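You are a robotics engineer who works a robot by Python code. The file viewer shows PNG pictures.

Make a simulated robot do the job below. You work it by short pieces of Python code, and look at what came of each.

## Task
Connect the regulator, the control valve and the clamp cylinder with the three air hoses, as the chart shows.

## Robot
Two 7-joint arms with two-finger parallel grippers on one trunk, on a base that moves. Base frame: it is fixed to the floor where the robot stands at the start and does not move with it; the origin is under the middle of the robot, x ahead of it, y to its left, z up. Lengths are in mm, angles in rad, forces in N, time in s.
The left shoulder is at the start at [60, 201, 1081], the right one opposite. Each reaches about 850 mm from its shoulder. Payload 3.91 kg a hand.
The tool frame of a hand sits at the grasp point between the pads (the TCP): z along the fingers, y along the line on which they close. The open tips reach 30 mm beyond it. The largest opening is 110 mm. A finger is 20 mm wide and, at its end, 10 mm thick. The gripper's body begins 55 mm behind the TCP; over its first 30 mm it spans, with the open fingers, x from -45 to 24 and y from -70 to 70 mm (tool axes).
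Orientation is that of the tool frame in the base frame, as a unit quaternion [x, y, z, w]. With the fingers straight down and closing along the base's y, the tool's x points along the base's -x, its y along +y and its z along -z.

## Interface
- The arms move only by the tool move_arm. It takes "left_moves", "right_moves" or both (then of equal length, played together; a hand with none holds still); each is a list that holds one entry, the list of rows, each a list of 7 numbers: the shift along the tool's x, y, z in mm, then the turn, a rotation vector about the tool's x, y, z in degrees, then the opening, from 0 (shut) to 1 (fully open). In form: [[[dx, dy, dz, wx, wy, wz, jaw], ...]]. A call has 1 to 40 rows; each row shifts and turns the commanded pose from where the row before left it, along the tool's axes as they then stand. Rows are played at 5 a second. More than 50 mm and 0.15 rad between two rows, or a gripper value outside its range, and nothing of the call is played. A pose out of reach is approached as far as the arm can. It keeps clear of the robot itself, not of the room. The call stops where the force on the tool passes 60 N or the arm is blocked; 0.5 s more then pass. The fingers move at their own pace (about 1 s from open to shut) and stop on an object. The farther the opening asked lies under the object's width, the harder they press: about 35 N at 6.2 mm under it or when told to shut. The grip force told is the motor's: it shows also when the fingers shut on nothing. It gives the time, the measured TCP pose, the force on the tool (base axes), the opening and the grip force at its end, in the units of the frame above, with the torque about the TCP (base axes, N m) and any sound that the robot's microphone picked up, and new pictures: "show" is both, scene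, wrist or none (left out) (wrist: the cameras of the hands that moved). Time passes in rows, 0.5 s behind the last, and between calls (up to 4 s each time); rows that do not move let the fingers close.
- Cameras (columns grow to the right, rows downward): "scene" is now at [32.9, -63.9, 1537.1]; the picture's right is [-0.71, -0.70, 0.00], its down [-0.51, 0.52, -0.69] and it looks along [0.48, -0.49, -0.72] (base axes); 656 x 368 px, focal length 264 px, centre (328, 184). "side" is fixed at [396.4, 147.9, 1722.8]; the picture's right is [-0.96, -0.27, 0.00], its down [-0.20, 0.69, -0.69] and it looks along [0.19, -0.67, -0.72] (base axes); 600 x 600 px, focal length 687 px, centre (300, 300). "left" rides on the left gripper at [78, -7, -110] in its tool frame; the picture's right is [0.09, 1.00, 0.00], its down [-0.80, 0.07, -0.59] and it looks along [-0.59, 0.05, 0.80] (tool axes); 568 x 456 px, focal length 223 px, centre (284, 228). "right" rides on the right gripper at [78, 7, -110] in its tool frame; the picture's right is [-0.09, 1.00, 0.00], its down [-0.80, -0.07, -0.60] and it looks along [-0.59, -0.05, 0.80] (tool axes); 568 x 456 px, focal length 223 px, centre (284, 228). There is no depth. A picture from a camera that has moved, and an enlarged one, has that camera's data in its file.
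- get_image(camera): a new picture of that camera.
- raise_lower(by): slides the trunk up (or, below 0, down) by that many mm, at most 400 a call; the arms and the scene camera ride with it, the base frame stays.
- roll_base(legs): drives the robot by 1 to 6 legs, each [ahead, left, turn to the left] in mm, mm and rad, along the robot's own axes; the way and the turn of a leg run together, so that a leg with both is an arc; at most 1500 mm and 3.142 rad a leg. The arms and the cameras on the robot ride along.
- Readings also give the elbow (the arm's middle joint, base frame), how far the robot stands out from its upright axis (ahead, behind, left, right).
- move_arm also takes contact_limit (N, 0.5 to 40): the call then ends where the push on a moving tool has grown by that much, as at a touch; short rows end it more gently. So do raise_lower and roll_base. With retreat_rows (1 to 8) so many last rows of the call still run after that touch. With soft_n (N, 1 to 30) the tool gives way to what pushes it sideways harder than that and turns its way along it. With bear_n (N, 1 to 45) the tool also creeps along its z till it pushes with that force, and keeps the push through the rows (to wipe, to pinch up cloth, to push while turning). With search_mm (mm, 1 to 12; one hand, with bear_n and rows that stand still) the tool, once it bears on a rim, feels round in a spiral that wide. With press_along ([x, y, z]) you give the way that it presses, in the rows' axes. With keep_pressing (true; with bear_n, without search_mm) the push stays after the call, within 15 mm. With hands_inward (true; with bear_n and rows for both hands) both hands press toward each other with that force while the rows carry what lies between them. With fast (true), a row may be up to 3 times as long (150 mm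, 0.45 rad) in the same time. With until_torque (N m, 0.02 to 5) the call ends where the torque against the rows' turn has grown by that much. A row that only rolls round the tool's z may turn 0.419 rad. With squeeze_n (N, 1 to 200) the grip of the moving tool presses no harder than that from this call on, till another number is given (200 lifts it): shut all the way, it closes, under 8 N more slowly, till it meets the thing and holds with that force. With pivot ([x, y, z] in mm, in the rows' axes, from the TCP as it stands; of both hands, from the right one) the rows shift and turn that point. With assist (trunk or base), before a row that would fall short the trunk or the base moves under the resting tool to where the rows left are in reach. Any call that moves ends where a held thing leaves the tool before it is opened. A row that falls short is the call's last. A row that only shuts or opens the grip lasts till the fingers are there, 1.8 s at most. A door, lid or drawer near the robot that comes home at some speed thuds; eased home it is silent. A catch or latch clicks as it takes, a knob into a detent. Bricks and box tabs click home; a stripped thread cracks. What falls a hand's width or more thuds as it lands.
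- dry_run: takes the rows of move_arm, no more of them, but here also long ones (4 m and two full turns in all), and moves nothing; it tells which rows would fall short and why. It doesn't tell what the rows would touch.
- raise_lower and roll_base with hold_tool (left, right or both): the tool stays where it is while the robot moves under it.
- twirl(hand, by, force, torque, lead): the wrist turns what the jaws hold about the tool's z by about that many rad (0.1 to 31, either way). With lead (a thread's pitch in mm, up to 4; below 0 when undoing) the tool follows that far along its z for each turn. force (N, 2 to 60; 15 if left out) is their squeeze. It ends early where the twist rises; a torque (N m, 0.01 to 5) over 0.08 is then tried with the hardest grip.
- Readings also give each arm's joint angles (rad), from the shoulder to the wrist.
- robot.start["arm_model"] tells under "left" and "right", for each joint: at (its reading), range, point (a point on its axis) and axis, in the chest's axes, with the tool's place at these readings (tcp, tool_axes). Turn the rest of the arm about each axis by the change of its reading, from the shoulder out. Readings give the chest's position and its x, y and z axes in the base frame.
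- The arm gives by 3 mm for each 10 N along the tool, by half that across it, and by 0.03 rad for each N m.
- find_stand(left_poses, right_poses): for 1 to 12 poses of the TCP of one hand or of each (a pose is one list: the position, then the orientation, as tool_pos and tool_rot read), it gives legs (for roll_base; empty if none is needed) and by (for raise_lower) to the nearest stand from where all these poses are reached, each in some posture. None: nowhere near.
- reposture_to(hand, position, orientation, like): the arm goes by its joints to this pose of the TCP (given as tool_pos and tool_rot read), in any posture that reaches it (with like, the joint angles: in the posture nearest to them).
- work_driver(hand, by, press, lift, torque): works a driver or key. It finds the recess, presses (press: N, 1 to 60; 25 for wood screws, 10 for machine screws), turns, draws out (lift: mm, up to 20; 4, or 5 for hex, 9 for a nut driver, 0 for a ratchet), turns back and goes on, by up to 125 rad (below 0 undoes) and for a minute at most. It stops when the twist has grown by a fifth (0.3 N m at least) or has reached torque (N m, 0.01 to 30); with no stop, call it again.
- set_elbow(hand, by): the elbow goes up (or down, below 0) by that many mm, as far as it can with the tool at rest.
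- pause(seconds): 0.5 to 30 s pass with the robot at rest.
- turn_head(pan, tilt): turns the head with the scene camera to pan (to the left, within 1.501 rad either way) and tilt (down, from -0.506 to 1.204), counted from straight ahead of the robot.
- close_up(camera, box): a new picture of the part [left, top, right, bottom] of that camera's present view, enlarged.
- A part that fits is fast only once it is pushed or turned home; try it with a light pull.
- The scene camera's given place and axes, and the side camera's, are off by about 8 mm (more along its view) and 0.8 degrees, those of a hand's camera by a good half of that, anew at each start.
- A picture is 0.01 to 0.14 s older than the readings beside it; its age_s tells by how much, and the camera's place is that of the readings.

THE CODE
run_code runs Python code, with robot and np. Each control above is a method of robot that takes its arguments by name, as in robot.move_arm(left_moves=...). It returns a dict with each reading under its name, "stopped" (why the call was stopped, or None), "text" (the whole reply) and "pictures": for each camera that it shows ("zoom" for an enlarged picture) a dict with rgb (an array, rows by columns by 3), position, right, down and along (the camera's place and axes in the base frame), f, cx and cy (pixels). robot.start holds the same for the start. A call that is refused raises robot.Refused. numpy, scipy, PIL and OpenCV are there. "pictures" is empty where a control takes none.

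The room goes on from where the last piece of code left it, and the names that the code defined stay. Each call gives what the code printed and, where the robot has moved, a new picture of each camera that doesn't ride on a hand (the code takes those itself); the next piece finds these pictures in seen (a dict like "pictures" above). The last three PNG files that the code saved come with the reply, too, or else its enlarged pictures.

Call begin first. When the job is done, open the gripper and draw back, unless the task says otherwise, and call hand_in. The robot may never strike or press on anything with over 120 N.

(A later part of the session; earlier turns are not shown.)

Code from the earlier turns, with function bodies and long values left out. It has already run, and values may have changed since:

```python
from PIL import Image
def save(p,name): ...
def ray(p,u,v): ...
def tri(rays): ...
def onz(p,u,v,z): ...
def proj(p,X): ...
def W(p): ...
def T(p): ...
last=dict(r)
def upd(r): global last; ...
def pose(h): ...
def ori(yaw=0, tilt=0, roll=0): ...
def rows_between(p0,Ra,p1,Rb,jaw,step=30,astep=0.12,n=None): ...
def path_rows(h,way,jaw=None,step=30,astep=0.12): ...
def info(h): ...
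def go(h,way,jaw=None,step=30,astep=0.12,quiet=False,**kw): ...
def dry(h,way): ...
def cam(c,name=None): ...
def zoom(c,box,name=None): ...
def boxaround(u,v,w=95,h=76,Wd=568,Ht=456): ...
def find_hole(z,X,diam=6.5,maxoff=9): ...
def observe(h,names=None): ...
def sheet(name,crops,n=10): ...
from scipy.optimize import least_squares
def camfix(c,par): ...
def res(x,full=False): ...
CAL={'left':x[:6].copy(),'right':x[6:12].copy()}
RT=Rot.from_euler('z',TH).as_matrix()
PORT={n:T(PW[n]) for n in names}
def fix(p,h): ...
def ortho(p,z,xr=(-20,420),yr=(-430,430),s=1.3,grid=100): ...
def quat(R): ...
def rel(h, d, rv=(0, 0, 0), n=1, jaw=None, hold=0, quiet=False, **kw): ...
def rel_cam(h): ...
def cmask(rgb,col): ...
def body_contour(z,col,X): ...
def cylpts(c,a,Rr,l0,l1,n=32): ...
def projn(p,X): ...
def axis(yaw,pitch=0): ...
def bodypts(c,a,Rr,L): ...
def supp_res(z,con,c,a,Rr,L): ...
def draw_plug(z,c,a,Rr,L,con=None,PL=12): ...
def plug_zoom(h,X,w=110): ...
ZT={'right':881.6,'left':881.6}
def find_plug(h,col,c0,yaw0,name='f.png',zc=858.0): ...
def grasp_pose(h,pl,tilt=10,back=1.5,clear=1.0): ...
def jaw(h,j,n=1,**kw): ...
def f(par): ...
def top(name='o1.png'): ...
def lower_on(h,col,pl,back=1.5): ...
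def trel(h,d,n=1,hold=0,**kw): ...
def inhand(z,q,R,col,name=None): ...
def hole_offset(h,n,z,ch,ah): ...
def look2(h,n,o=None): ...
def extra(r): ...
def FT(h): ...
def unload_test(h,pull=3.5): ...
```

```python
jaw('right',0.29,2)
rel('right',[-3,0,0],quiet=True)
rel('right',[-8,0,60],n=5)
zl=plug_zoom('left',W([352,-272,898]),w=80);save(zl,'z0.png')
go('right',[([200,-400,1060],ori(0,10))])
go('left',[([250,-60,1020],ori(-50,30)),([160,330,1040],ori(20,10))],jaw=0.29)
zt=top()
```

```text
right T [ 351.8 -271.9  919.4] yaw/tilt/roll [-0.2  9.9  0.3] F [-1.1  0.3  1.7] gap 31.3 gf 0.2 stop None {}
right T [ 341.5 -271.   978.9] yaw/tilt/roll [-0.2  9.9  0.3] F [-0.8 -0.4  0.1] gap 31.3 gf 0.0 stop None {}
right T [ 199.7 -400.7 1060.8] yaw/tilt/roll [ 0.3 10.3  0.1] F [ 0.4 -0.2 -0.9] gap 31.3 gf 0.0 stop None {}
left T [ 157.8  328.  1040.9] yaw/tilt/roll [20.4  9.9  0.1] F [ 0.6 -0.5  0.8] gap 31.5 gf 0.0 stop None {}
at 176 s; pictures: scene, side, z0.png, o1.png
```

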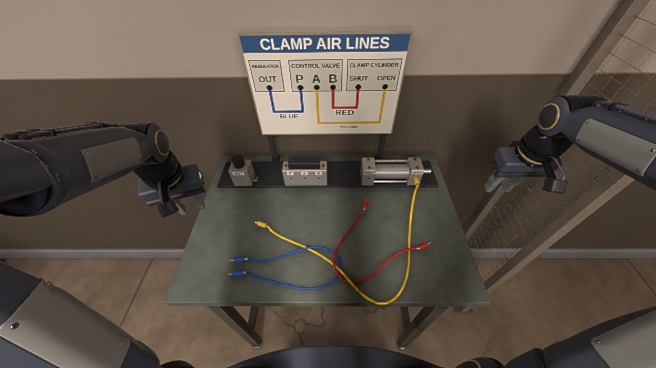

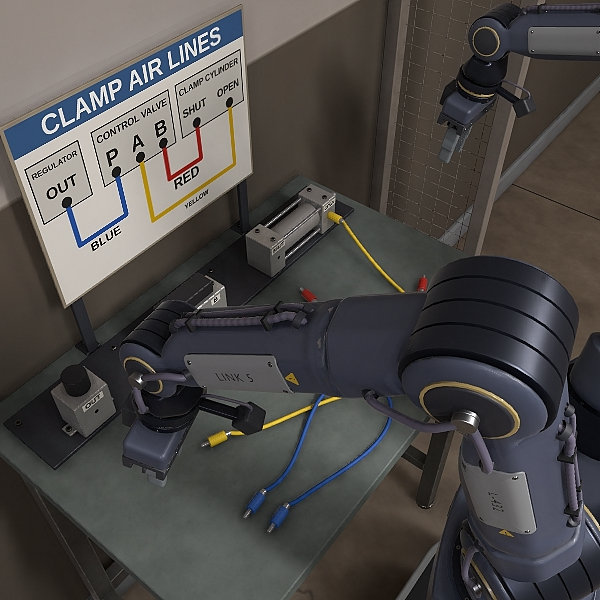

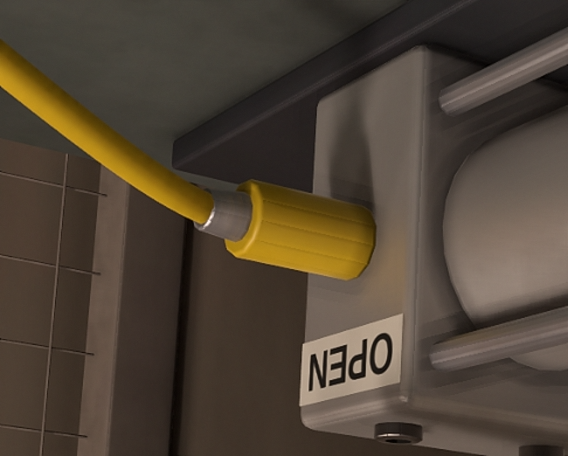

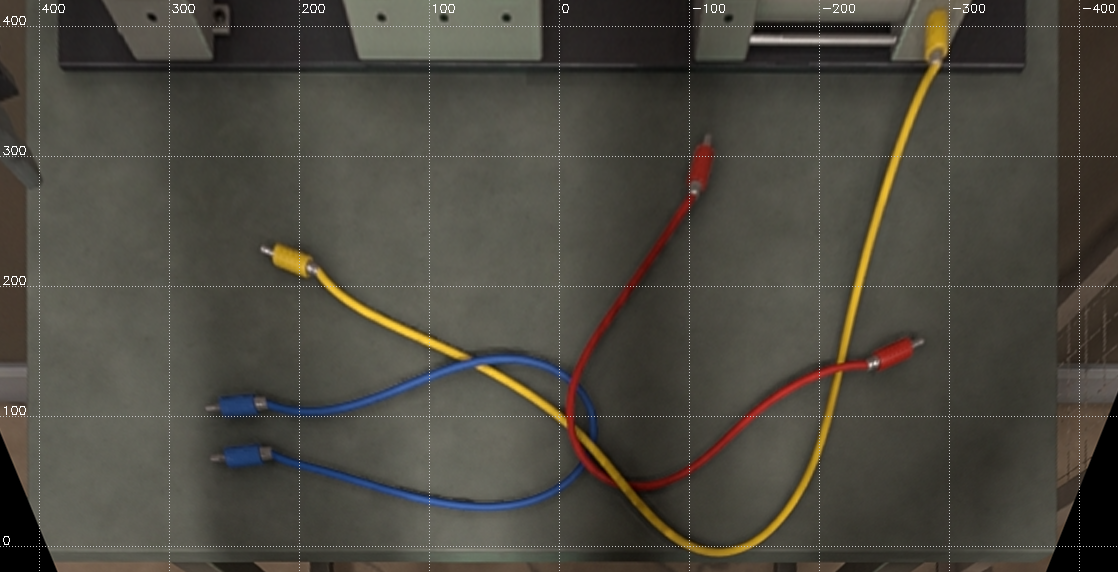

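```python
ZC=860.0
def find_plug(h,col,c0,yaw0,name='f.png'):
    X=W([c0[0],c0[1],ZC]);z=plug_zoom(h,X);con=body_contour(z,col,X)
    f=lambda x: np.r_[supp_res(z,con,W([x[0],x[1],ZC]),axis(x[2]),x[3],x[4])]
    s=least_squares(f,[c0[0],c0[1],yaw0,7.6,27],loss='soft_l1',f_scale=0.2);print('plug',s.x.round(2).tolist(),round(s.fun.std(),2))
    if name: Image.fromarray(draw_plug(z,W([s.x[0],s.x[1],ZC]),axis(s.x[2]),s.x[3],s.x[4],con)).save(name)
    return s.x
def grasp_pose(h,pl,tilt=10,back=1.5,clear=1.0):
    R=ori(pl[2],tilt);zt=RT.T@R[:,2];a=RT.T@axis(pl[2])
    tz=ZT[h]+clear;zp=(tz-ZC)/-zt[2]
    return np.array([pl[0],pl[1],ZC])-a*back-zt*zp,R
go('left',[([110,240,925],ori(92,10))],jaw=0.29)
print(last['left_joint angles'])
upd(robot.pause(seconds=0.5))
pl=find_plug('left','b',[108,247],92)
zf=fix(zoom('left',[225,140,345,236],'z0.png'),'left');q,R=pose('left')
for y in(-16.5,16.5): print('tip corner predicted',proj(zf,q+R@np.array([10,y,30])))
```

```text
left T [110.2 240.6 923.4] yaw/tilt/roll [92.2 10.2 -0.2] F [0.1 0.8 0.5] gap 31.5 gf 0.1 stop None {}
[-0.792, 0.709, -0.981, 2.061, 0.075, 0.611, 1.491]
plug [104.47, 246.81, 96.21, 7.44, 27.01] 0.2
tip corner predicted [144.6 147.4]
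tip corner predicted [373.3 167.2]
at 179 s; pictures: scene, side, f.png, z0.png
```

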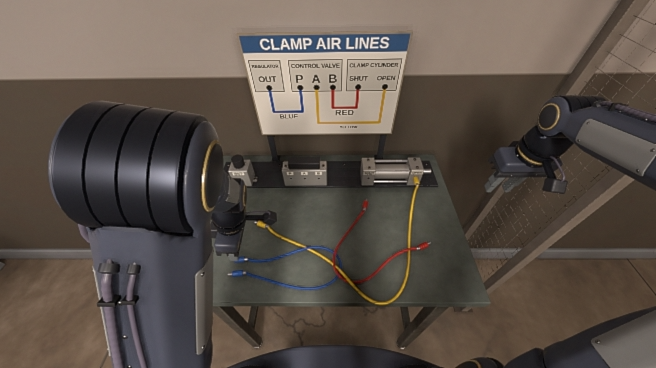

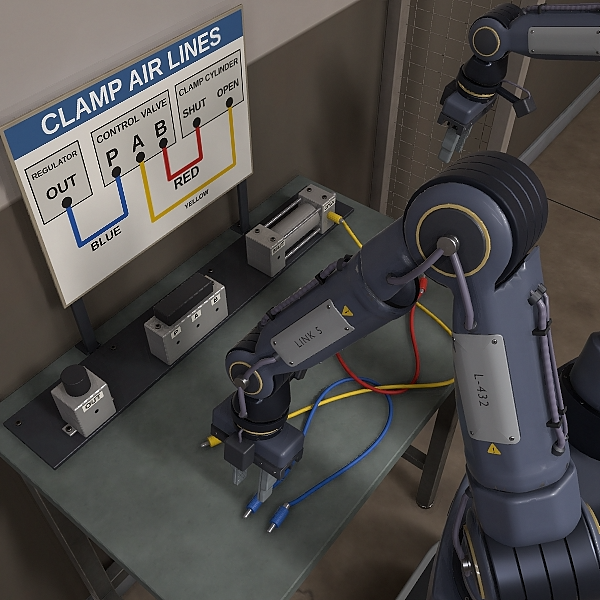

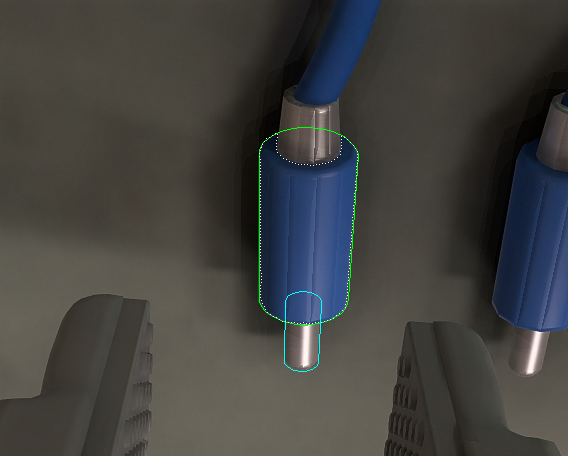

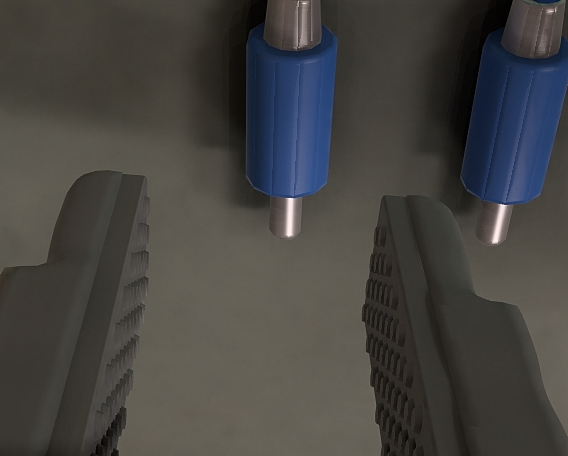

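```python
CAL['left'][0]-=0.9;CAL['right'][0]-=1.1
pl=lower_on('left','b',pl,back=2.0)
z=zoom('left',[225,140,345,236],'z0.png')
```

```text
plug [105.36, 245.58, 96.32, 7.33, 26.89] 0.22
left T [105.  240.7 880.9] yaw/tilt/roll [96.7  9.8 -0.2] F [-0.  -1.5  0.7] gap 31.5 gf 0.0 stop stopped in row 12 (left hand): the force on the tool changed by as much as was asked; the commanded pose now lies on the row's line, as far along as the tool got {}
left T [104.2 239.4 882.1] yaw/tilt/roll [96.6  9.8 -0.2] F [-0.1 -0.   0.3] gap 31.5 gf 0.1 stop None {}
at 185 s; pictures: scene, side, f.png, z0.png
```

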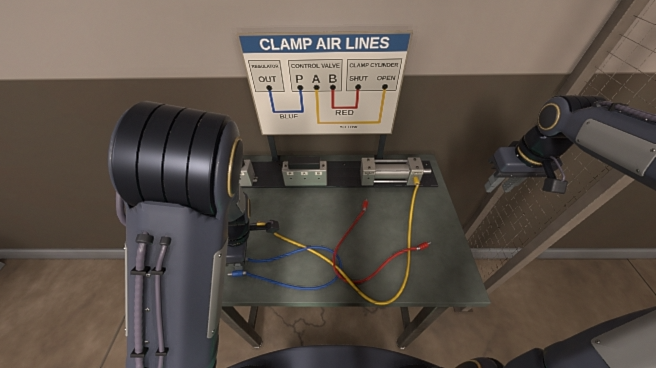

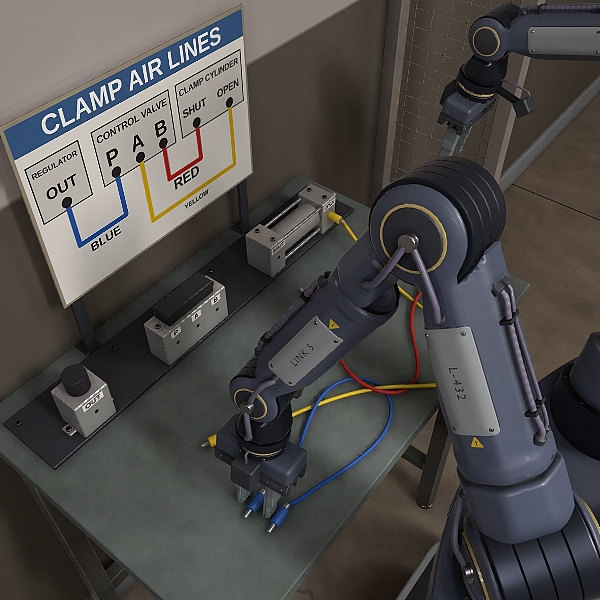

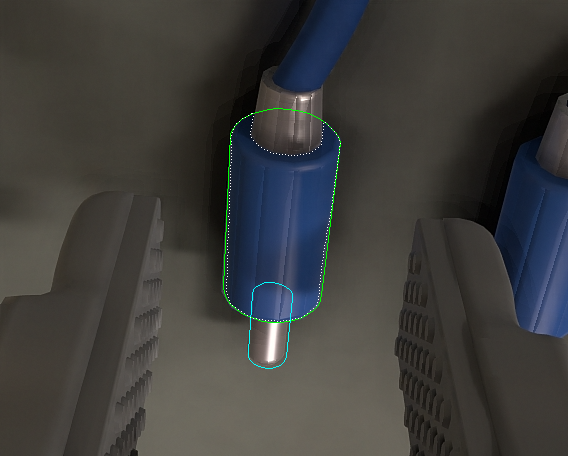

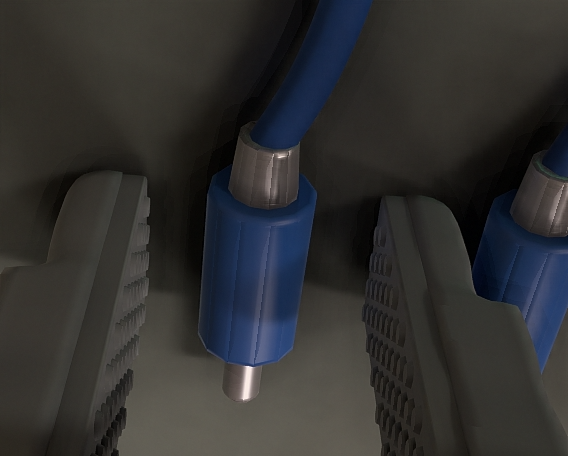

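```python
jaw('left',0.0,3)
zg=fix(zoom('left',[225,140,345,236],'z2.png'),'left')
go('left',[([106,238,930],None),([170,225,985],ori(70,10)),([260,175,990],ori(30,10)),([310,128.6,960],ori(0,10)),([322,128.6,919],ori(0,10))],step=15,astep=0.07)
print(last['left_joint angles'])
go('right',[([200,-150,1040],ori(35,25)),([272,-14,948],ori(62,42))],jaw=0.55,step=25,astep=0.1)
print(last['right_joint angles'])
upd(robot.pause(seconds=0.6))
def look2(h,n,o=None):
    z=fix(zoom(h,[240,175,330,255],'z1.png'),h)
    zl=None
    if o: zl=plug_zoom(o,W(PORT[n]-[18,0,0]),w=80);save(zl,'z0.png')
    return z,zl
z,zl=look2('left','P','right')
```

```text
left T [105.4 239.4 883.2] yaw/tilt/roll [96.7  9.8 -0.1] F [0.5 0.6 1.8] gap 13.8 gf 34.8 stop None {}
left T [321.  127.2 916.8] yaw/tilt/roll [-0.2 10.   0.1] F [ 0.1 -0.6 -0.5] gap 13.8 gf 35.3 stop None {}
[-0.372, 0.942, -0.361, 1.333, -0.113, 0.775, 0.202]
right T [271.3 -14.  948.4] yaw/tilt/roll [62.1 42.   0.1] F [-0.6 -0.3  0.1] gap 60.3 gf 0.1 stop None {}
[0.38, 0.956, 0.808, 1.698, -0.925, 0.435, -0.286]
at 198 s; pictures: scene, side, z2.png, z1.png, z0.png
```

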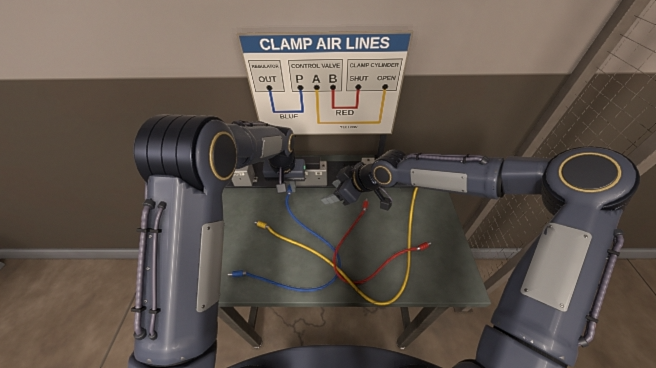

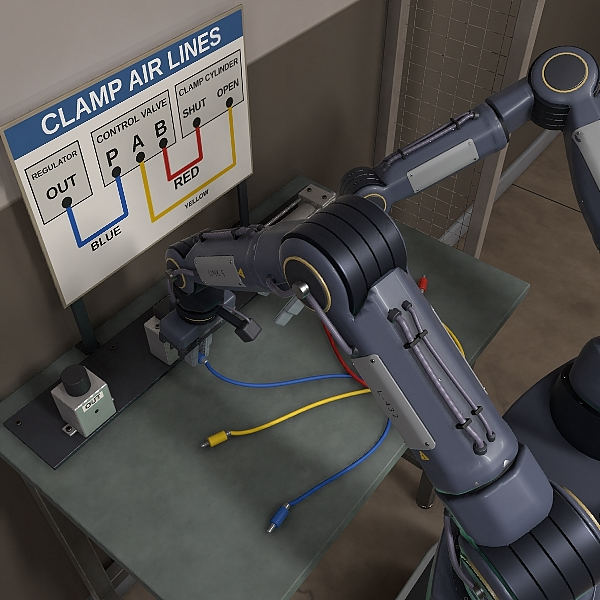

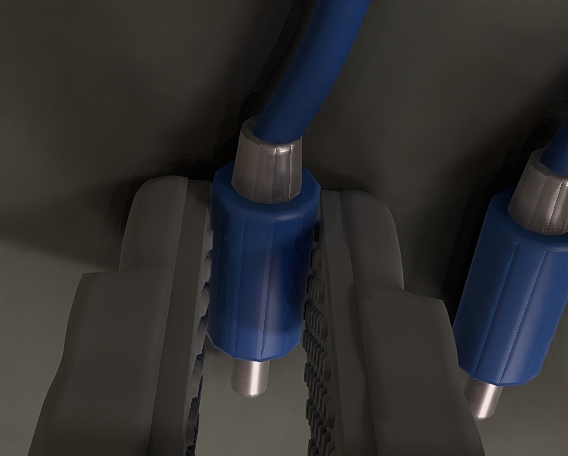

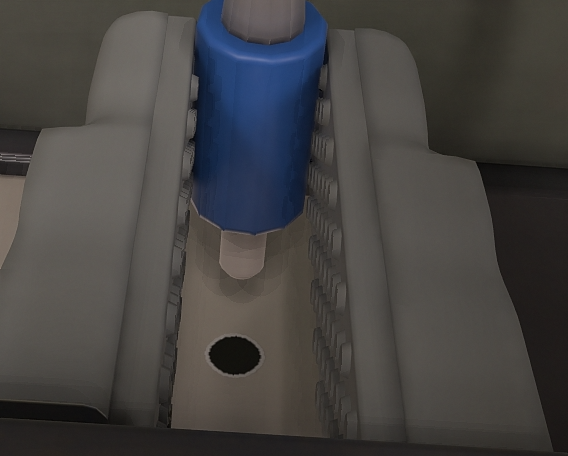

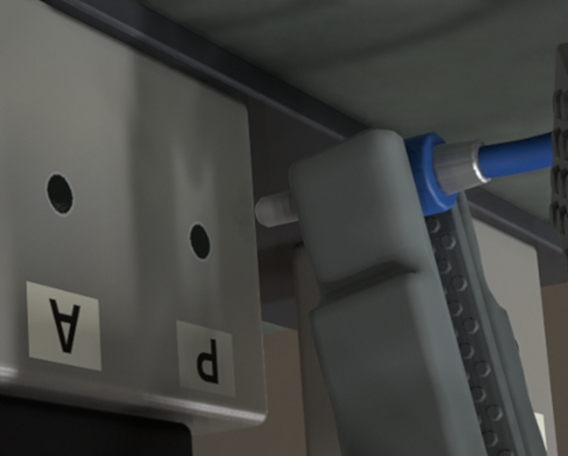

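```python
def offs(z,zl,tipA,holeA,tipB,holeB,ferA=None,ferB=None):
    Hh,e1=tri([ray(z,*holeA),ray(zl,*holeB)]);Tp,e2=tri([ray(z,*tipA),ray(zl,*tipB)])
    d=T(Hh)-T(Tp);print('hole',T(Hh),e1,'tip',T(Tp),e2,'diff',d.round(2).tolist())
    if ferA:
        Fe,e=tri([ray(z,*ferA),ray(zl,*ferB)]);a=T(Tp)-T(Fe);print('axis',a,e,np.degrees([np.arctan2(a[1],a[0]),np.arcsin(a[2]/np.linalg.norm(a))]))
    return d
uvf=proj(z,ray(zg,273,131)[0]+ray(zg,273,131)[1]*0) if False else None
# ferrule centre from the grip picture, carried into this zoom's pixels
fx=(273-zg['cx'])/zg['f']*z['f']+z['cx'];fy=(131-zg['cy'])/zg['f']*z['f']+z['cy']
d=offs(z,zl,(242,265),(234.5,355.5),(260,212),(200,241),(fx,fy),(480,162))
rel('left',d-[4,0,0],n=4,hold=2)
z,zl=look2('left','P','right')
```

```text
hole [368.5 128.4 896.9] [0.6, 0.6] tip [353.9 128.3 893.6] [0.4, 0.4] diff [14.59, 0.05, 3.26]
axis [47.   0.1 -0. ] [0.3, 0.3] [ 0.1 -0. ]
left T [331.7 127.9 918.9] yaw/tilt/roll [-0.2 10.1  0. ] F [ 0.4 -0.3 -0.7] gap 13.8 gf 35.1 stop None {}
at 199 s; pictures: scene, side, z1.png, z0.png
```

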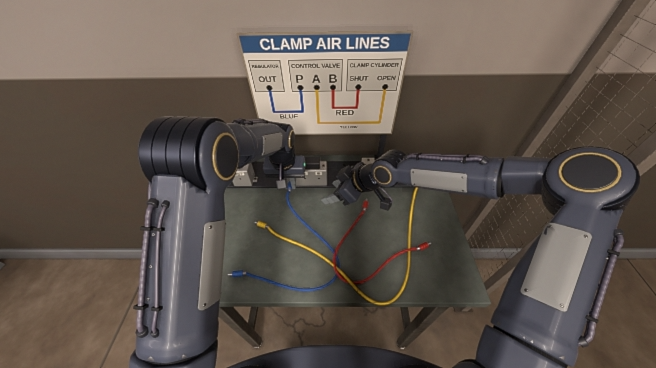

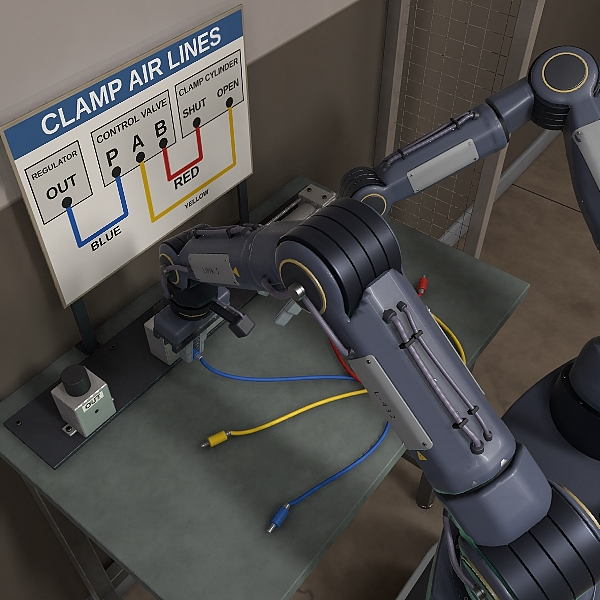

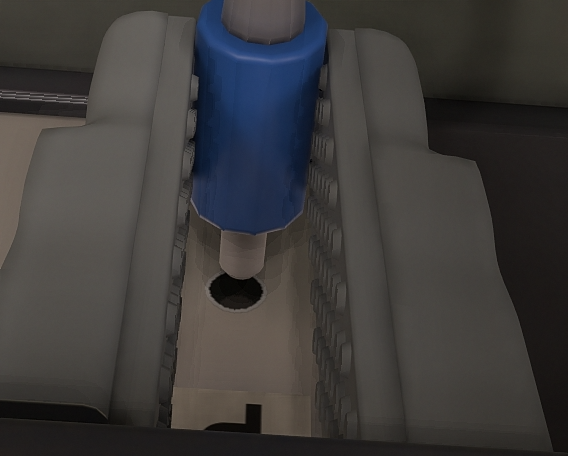

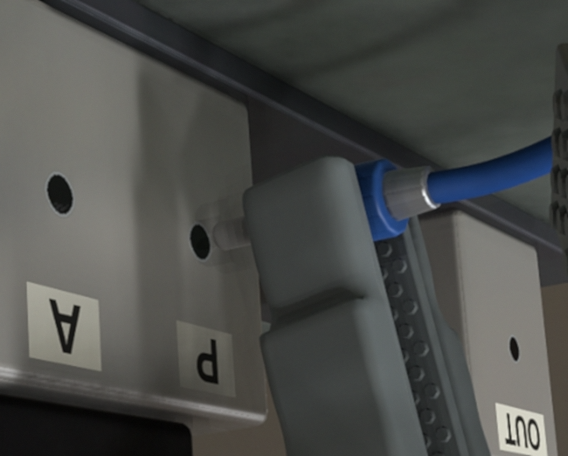

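```python
def push(h,maxtravel=27):
    tr=0;snap=False
    while tr<maxtravel:
        f=FT(h);dy=float(np.clip(f[1]*0.12,-0.4,0.4)) if abs(f[1])>1.8 else 0
        dz=float(np.clip(f[2]*0.1,-0.3,0.3)) if abs(f[2])>3 and f[0]>-8 else 0
        r=rel(h,[1.5,dy,dz],hold=3);tr+=1.5
        if 'snap' in str(r.get('heard','')): snap=True
        f=FT(h)
        if r['stopped'] or f[0]<-18 or (tr<9 and f[0]<-7): break
    print('travel',tr,'snap',snap);return snap
rel('left',[0,-0.4,0],hold=1,quiet=True)
sn=push('left')
z,zl=look2('left','P','right')
```

```text
left T [332.8 126.8 919.7] yaw/tilt/roll [-0.2 10.1  0. ] F [ 0.1  0.5 -0.6] gap 13.8 gf 35.5 stop None {}
left T [334.1 126.7 919.7] yaw/tilt/roll [-0.2 10.1  0. ] F [ 0.2 -0.7 -0.7] gap 13.8 gf 34.8 stop None {}
left T [335.7 127.1 918.9] yaw/tilt/roll [-0.2 10.1  0. ] F [-0.4 -0.5  0.1] gap 13.8 gf 34.9 stop None {}
left T [337.7 127.  919.3] yaw/tilt/roll [-0.2 10.1  0. ] F [-0.8 -0.8 -0.9] gap 13.8 gf 34.9 stop None {}
left T [338.2 128.3 920.2] yaw/tilt/roll [-0.2 10.   0.1] F [-1.8  0.8  1.1] gap 13.8 gf 34.6 stop None {}
left T [339.2 127.6 920.1] yaw/tilt/roll [-0.1 10.1  0. ] F [-3.8  1.7  2.2] gap 13.8 gf 34.8 stop None {}
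left T [339.4 127.  920.9] yaw/tilt/roll [-0.2  9.9  0.1] F [-5.4  0.6  1.2] gap 13.8 gf 34.8 stop None {}
left T [342.3 127.5 920.8] yaw/tilt/roll [-0.2 10.   0.1] F [-3.4  0.6  2. ] gap 13.8 gf 35.3 stop None {}
left T [343.2 126.6 920.4] yaw/tilt/roll [-0.2  9.9  0.1] F [-7.5  1.6  1.9] gap 13.8 gf 34.6 stop None {}
left T [345.  128.  919.3] yaw/tilt/roll [-0.3  9.7  0.1] F [-9.   1.1  3.5] gap 13.8 gf 34.7 stop None {}
left T [343.8 128.1 919.7] yaw/tilt/roll [-0.2  9.5  0. ] F [-10.9   1.7   3. ] gap 13.8 gf 34.9 stop None {}
left T [345.9 128.5 920.5] yaw/tilt/roll [-0.   9.2  0.3] F [-13.3   0.7   4.3] gap 13.8 gf 35.2 stop None {}
left T [348.2 127.8 920.6] yaw/tilt/roll [-0.2  9.5  0.3] F [-9.4  0.7  3.5] gap 13.8 gf 35.2 stop None {'heard': 'snap'}
left T [349.2 128.3 919.5] yaw/tilt/roll [-0.2  9.3  0.2] F [-9.9  0.7  1.7] gap 13.8 gf 35.3 stop None {}
left T [349.2 128.3 919.6] yaw/tilt/roll [-0.1  9.2  0.3] F [-13.6   2.    2.6] gap 13.8 gf 34.4 stop None {}
left T [349.4 128.3 919.6] yaw/tilt/roll [-0.   9.   0.3] F [-18.1   1.2   2.5] gap 13.8 gf 35.0 stop None {}
travel 24.0 snap True
at 215 s; pictures: scene, side, z1.png, z0.png
```

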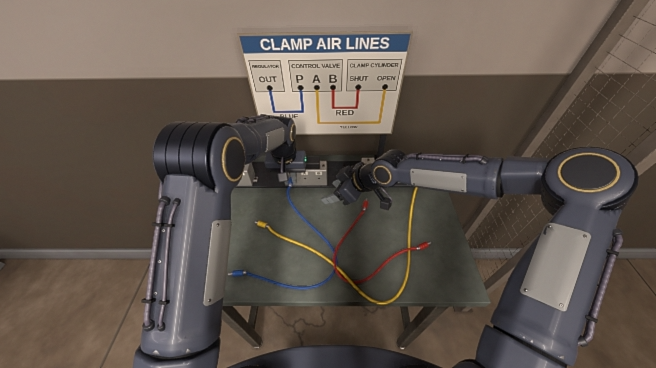

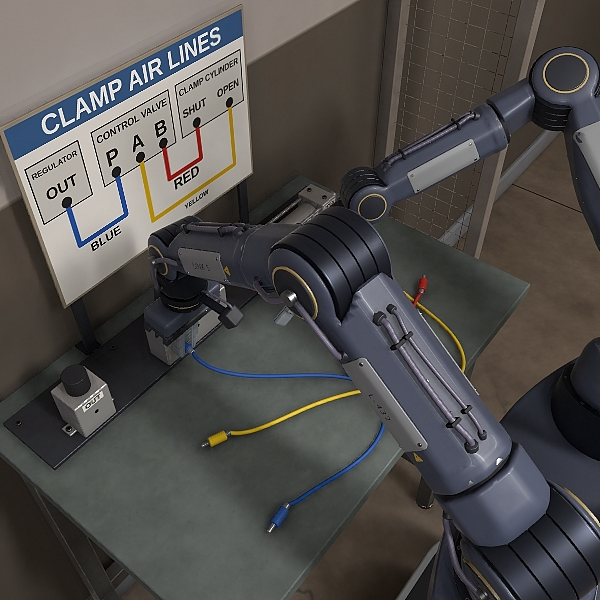

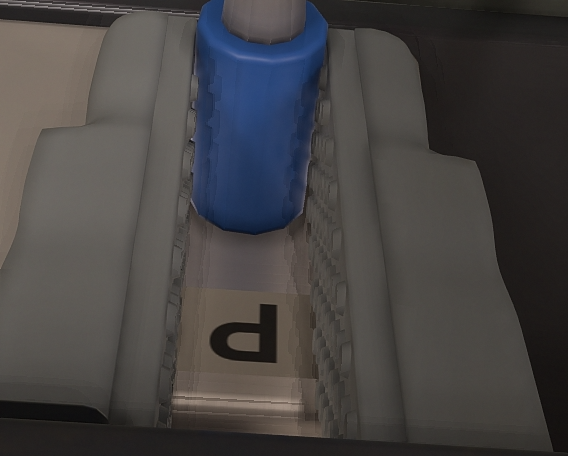

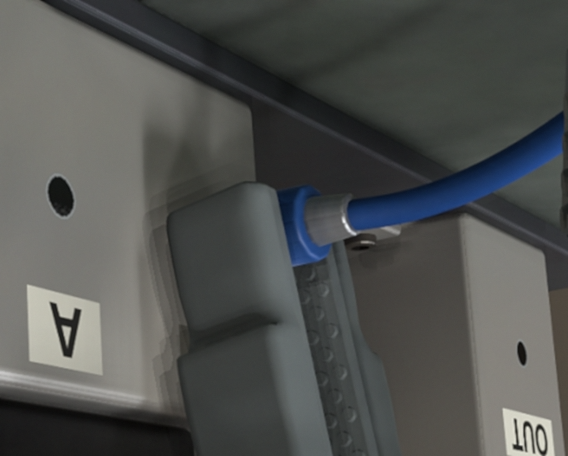

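```python
unload_test('left')
def release(h,j=0.24):
    jaw(h,j,2)
    rel(h,[-3,0,0],quiet=True)
    rel(h,[-8,0,60],n=5)
release('left')
zl=plug_zoom('right',W(PORT['P']-[18,0,0]),w=80);save(zl,'z0.png')
go('right',[([250,-60,1020],ori(45,25)),([180,-330,1060],ori(0,10))],jaw=0.29)
go('left',[([200,330,1040],ori(20,10))],jaw=0.29)
print(last['left_joint angles'],last['right_joint angles'])
zt=top()
```

```text
left T [349.2 128.3 919.5] yaw/tilt/roll [-0.   9.2  0.2] F [-14.1   1.6   4.7] gap 13.8 gf 35.1 stop None {}
left T [349.2 128.3 919.4] yaw/tilt/roll [-0.   9.5  0.3] F [-8.9  0.6  3.4] gap 13.8 gf 34.9 stop None {}
left T [349.  128.3 919.3] yaw/tilt/roll [-0.1  9.8  0.2] F [-2.7 -0.3  2.1] gap 13.8 gf 34.6 stop None {}
left T [348.9 128.3 919.2] yaw/tilt/roll [-0.1  9.9  0.2] F [-0.3  1.3 -0.8] gap 13.8 gf 34.6 stop None {}
left T [348.9 128.3 919.2] yaw/tilt/roll [-0.1 10.1  0. ] F [ 3.2  0.  -1. ] gap 13.8 gf 34.9 stop None {}
left T [348.8 128.4 919.1] yaw/tilt/roll [-0.1 10.2  0. ] F [ 4.4  0.7 -2.9] gap 13.8 gf 35.2 stop None {}
left T [348.9 128.3 919.2] yaw/tilt/roll [-0.1 10.1  0. ] F [ 0.2  1.8 -0.3] gap 13.8 gf 35.1 stop None {}
left T [349.  127.8 919.4] yaw/tilt/roll [-0.1  9.9  0.2] F [-0.5  0.2  0.4] gap 26.6 gf 0.2 stop None {}
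left T [337.7 129.6 979.3] yaw/tilt/roll [-0.1 10.   0.2] F [ 0.1  0.3 -0.1] gap 26.6 gf 0.1 stop None {}
right T [ 179.  -329.7 1058.3] yaw/tilt/roll [ 0.1 10.1  0.2] F [ 0.3 -1.   0.3] gap 31.4 gf 0.1 stop None {}
left T [ 201.6  331.8 1039.4] yaw/tilt/roll [19.7  9.9 -0.1] F [ 0.3 -0.2  0.1] gap 31.4 gf 0.0 stop None {}
[-0.279, 0.368, -0.555, 1.663, -0.202, 0.909, 0.19] [0.621, 0.251, 0.562, 1.731, -0.539, 1.038, 0.127]
at 229 s; pictures: scene, side, z1.png, z0.png, o1.png
```

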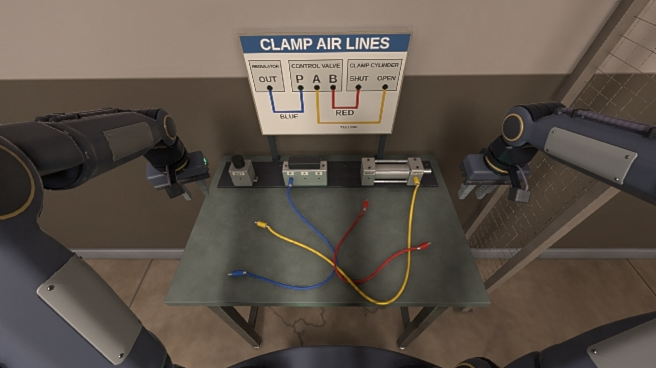

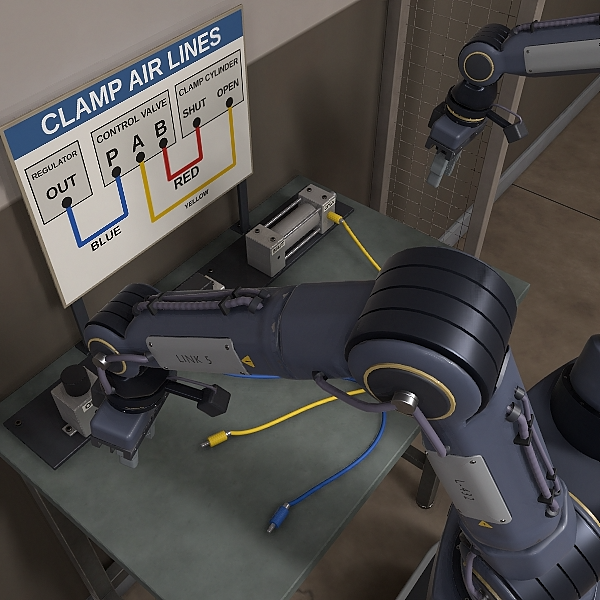

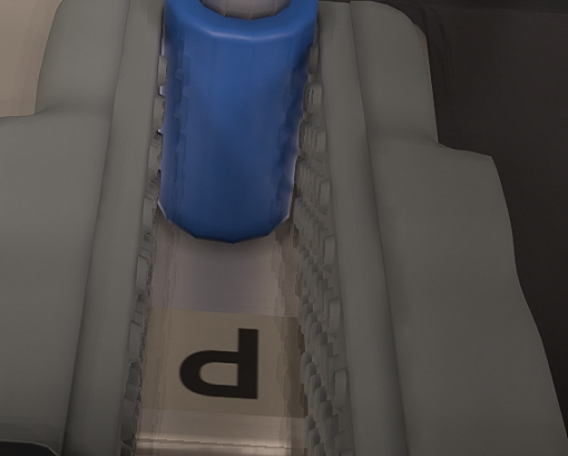

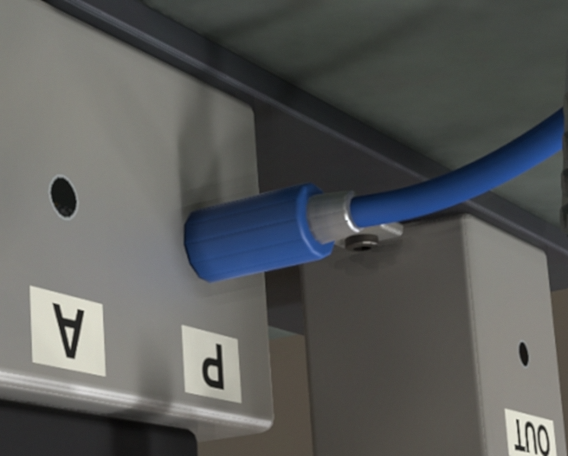

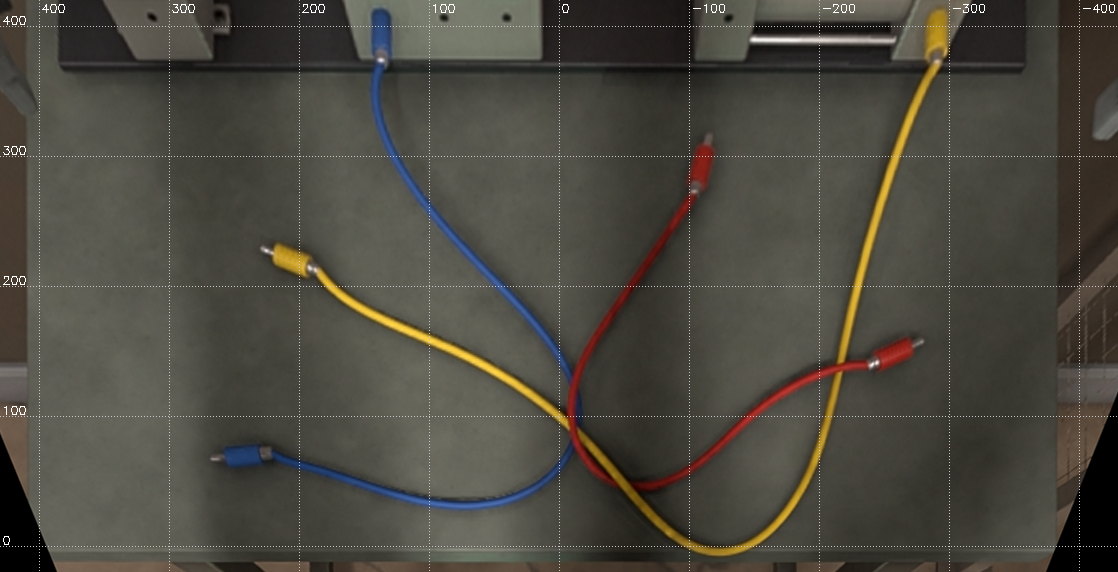

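```python
go('left',[([217,197,925],ori(68,10))],jaw=0.29)
upd(robot.pause(seconds=0.5))
pl=find_plug('left','y',[218,205],68)
pl=lower_on('left','y',pl,back=2.0)
z=zoom('left',[225,140,345,236],'z0.png')
```

```text
left T [218.7 196.2 924.6] yaw/tilt/roll [68.1 10.3  0.3] F [-0.2  0.5  0.3] gap 31.4 gf 0.1 stop None {}
plug [217.9, 203.83, 69.04, 7.61, 26.62] 0.22
plug [217.12, 204.89, 68.98, 7.54, 26.65] 0.25
left T [214.2 198.2 881.1] yaw/tilt/roll [69.   9.7  0.1] F [-1.  -0.8  2.2] gap 31.4 gf 0.2 stop stopped in row 12 (left hand): the force on the tool changed by as much as was asked; the commanded pose now lies on the row's line, as far along as the tool got {}
left T [217.7 198.5 882.5] yaw/tilt/roll [69.   9.7  0.2] F [-0.2  0.1  0.1] gap 31.4 gf 0.1 stop None {}
at 237 s; pictures: scene, side, f.png, z0.png
```

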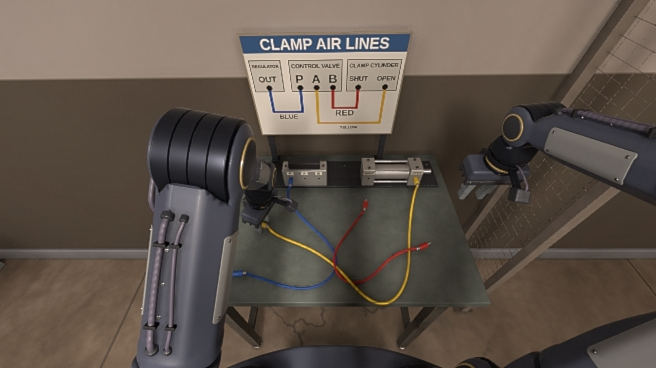

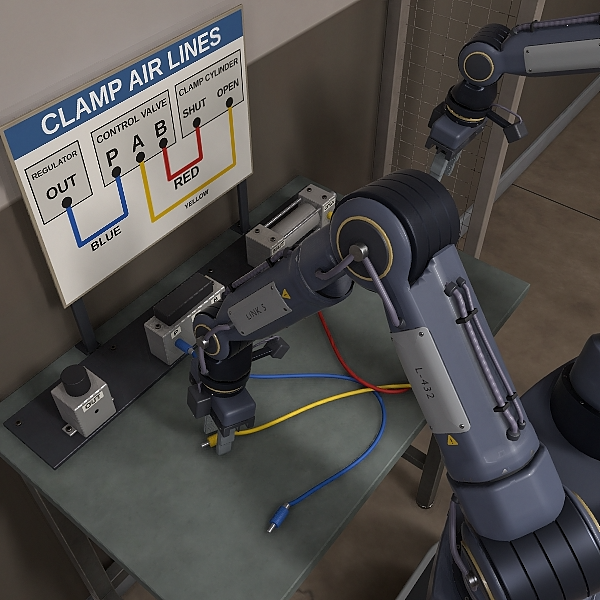

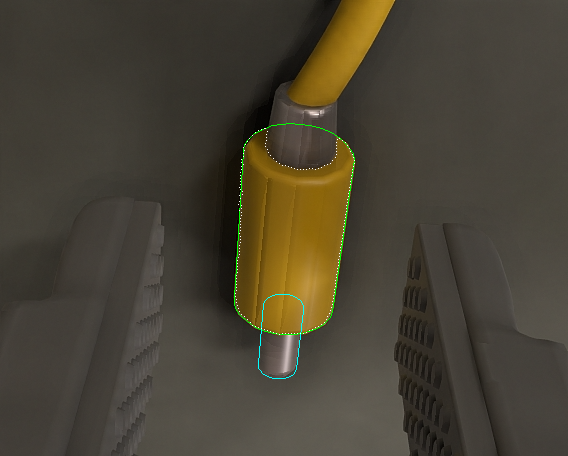

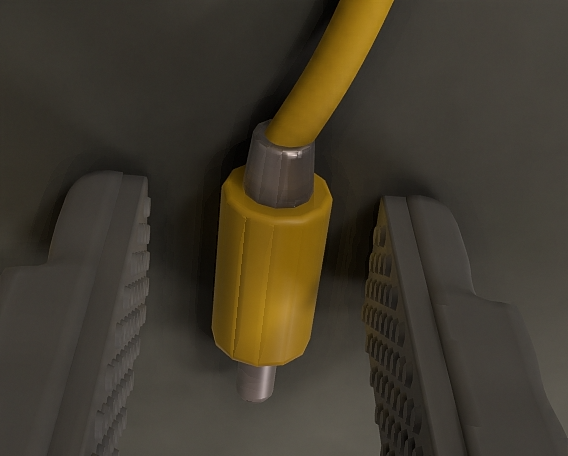

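```python
trel('left',[0,1.5,0]);jaw('left',0.0,3)
go('left',[([217,195,930],None),([250,135,990],ori(50,10)),([290,40,980],ori(15,10)),([312,-28,930],ori(-5,10)),([312,-28,895],None)],step=15,astep=0.07)
go('left',[([312,-28,882],None)],step=3,contact_limit=3)
jaw('left',0.29,2)
z=zoom('left',[225,140,345,236],'z0.png')
go('left',[([305,-28,960],None),([200,330,1040],ori(20,10))],step=25)
zt=top()
```

```text
left T [213.7 199.1 881.2] yaw/tilt/roll [69.   9.7  0.2] F [0.9 0.5 1.8] gap 13.3 gf 35.5 stop None {}
left T [313.  -26.5 895.1] yaw/tilt/roll [-5.  10.1  0.3] F [1.  0.4 0.2] gap 13.3 gf 34.8 stop None {}
left T [313.  -29.3 881.5] yaw/tilt/roll [-5.  10.1  0.3] F [0.6 0.1 0.3] gap 13.3 gf 34.9 stop None {}
left T [312.9 -28.5 882.6] yaw/tilt/roll [-5.  10.   0.4] F [0.6 0.  0.2] gap 31.4 gf 0.1 stop None {}
left T [ 197.9  329.8 1039.3] yaw/tilt/roll [20.  10.1 -0.1] F [0.1 0.  0.3] gap 31.4 gf 0.0 stop None {}
at 253 s; pictures: scene, side, z0.png, o1.png
```

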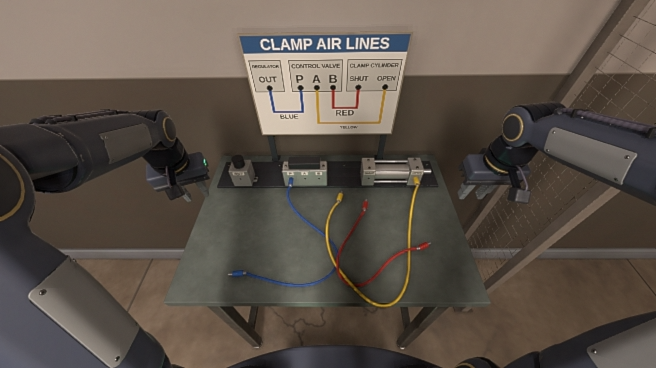

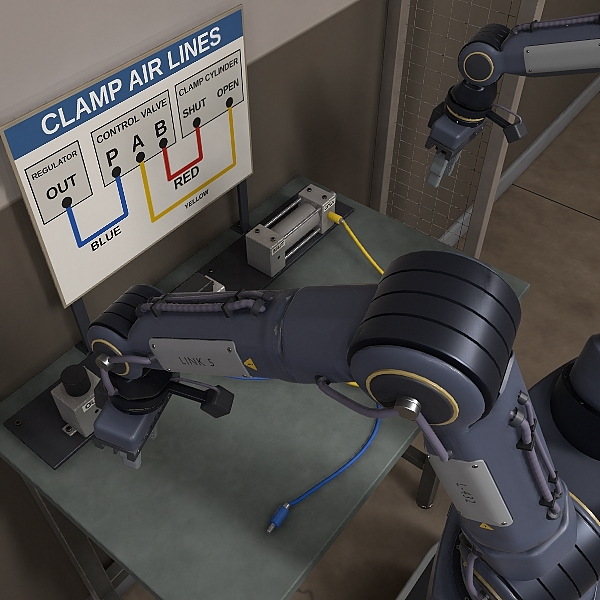

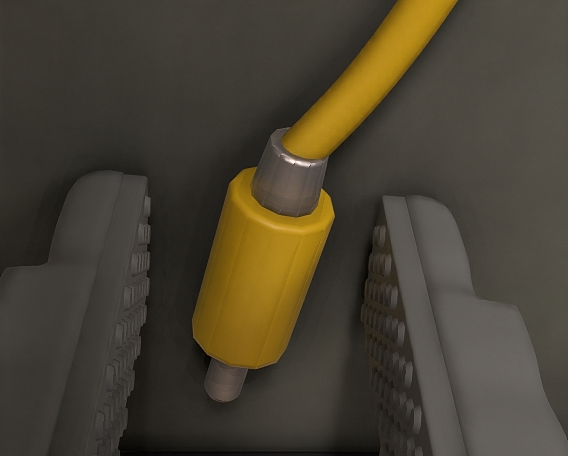

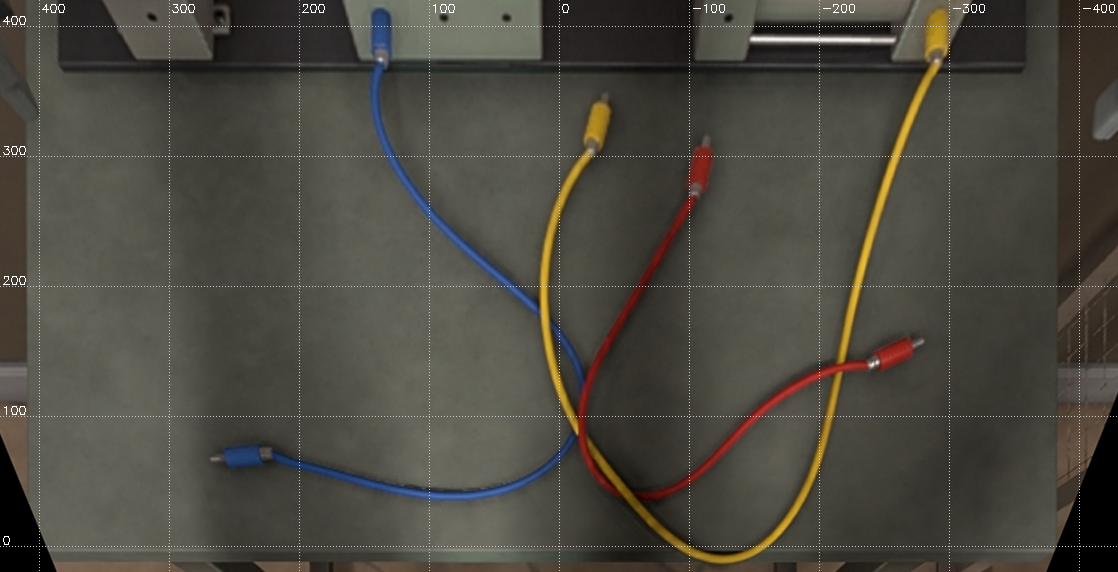

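```python
go('left',[([100,280,990],ori(60,10)),([70,236,925],ori(96,10))],jaw=0.29)
upd(robot.pause(seconds=0.5))
print(last['left_joint angles'])
pl=find_plug('left','b',[69,244],96)
pl=lower_on('left','b',pl,back=2.0)
z=zoom('left',[225,140,345,236],'z0.png')
```

```text
left T [ 70.3 236.1 924.5] yaw/tilt/roll [96.2 10.2  0.2] F [1.1 0.  0.5] gap 31.4 gf 0.0 stop None {}
[-0.766, 0.576, -0.874, 2.189, -0.176, 0.576, 1.798]
plug [66.78, 241.38, 96.64, 7.42, 26.61] 0.24
plug [67.74, 243.37, 96.38, 7.45, 26.84] 0.25
left T [ 68.1 235.5 881.3] yaw/tilt/roll [96.6  9.8  0. ] F [0.3 0.6 1.7] gap 31.4 gf 0.0 stop stopped in row 12 (left hand): the force on the tool changed by as much as was asked; the commanded pose now lies on the row's line, as far along as the tool got {}
left T [ 67.6 235.8 882.8] yaw/tilt/roll [96.5  9.7 -0.1] F [0.8 0.5 0. ] gap 31.4 gf 0.2 stop None {}
at 262 s; pictures: scene, side, f.png, z0.png
```

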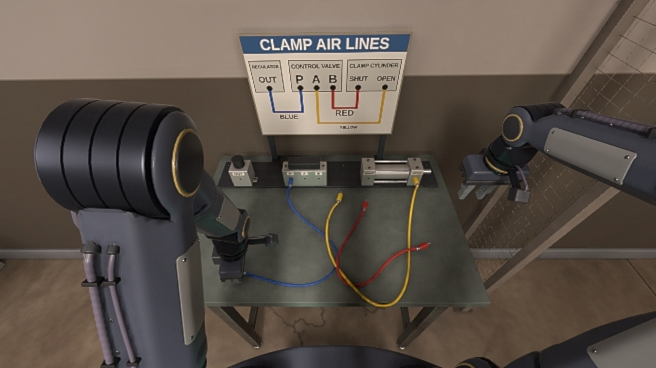

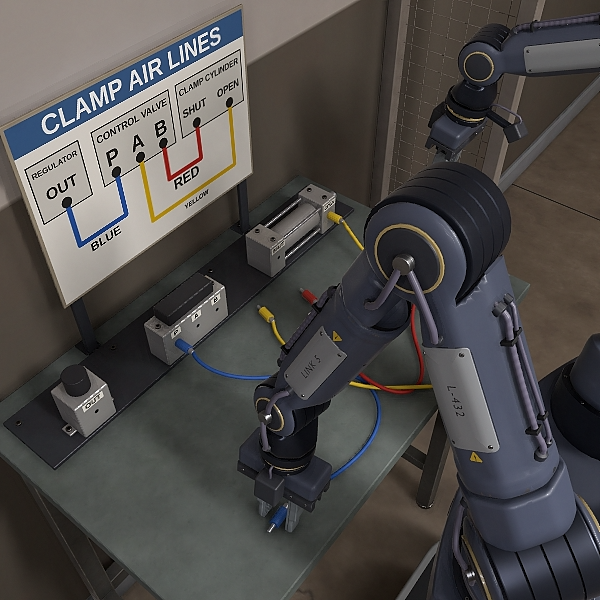

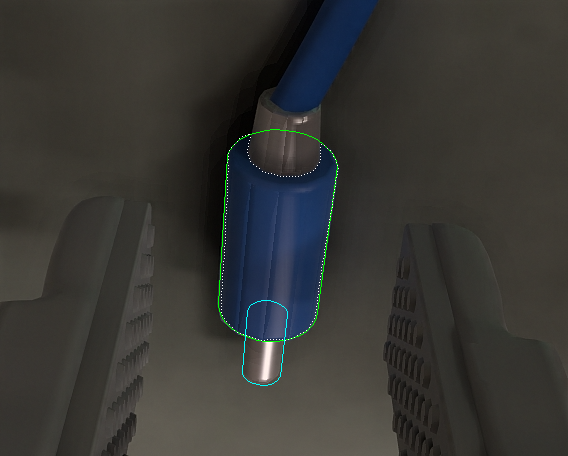

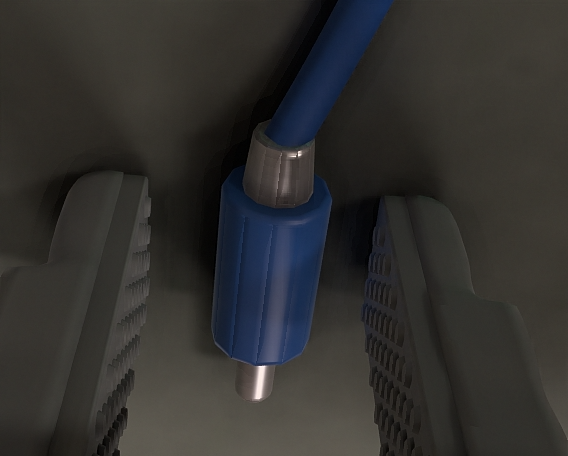

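```python
trel('left',[0,1.3,0]);jaw('left',0.0,3)
zg=fix(zoom('left',[225,140,345,236],'z2.png'),'left')
go('left',[([70,238,915],None),([120,295,920],ori(72,10)),([200,320,922],ori(40,10)),([280,305,922],ori(12,10)),([322,295,919.5],ori(0,10))],step=14,astep=0.07)
print(last['left_joint angles'])
go('right',[([200,-100,1040],ori(35,22)),([250,100,1000],ori(60,35)),([268,153,950],ori(60,42))],jaw=0.55,step=25,astep=0.1)
print(last['right_joint angles'])
upd(robot.pause(seconds=0.6))
z,zl=look2('left','OUT','right')
```

```text
left T [ 68.  236.  882.8] yaw/tilt/roll [96.6 10.3  0.1] F [ 0.1  0.5 -0.6] gap 13.5 gf 35.2 stop None {}
left T [321.6 296.4 919.3] yaw/tilt/roll [-0.2 10.2 -0.3] F [ 0.4 -0.1  0.4] gap 13.5 gf 35.4 stop None {}
[0.091, 0.81, -0.103, 1.307, -0.319, 0.815, 0.0]
right T [268.1 152.2 949.7] yaw/tilt/roll [60.2 42.  -0.1] F [ 0.9  0.1 -0.2] gap 60.4 gf 0.0 stop None {}
[-0.138, 1.086, 0.578, 1.484, -1.1, 0.377, 0.199]
at 277 s; pictures: scene, side, z2.png, z1.png, z0.png
```

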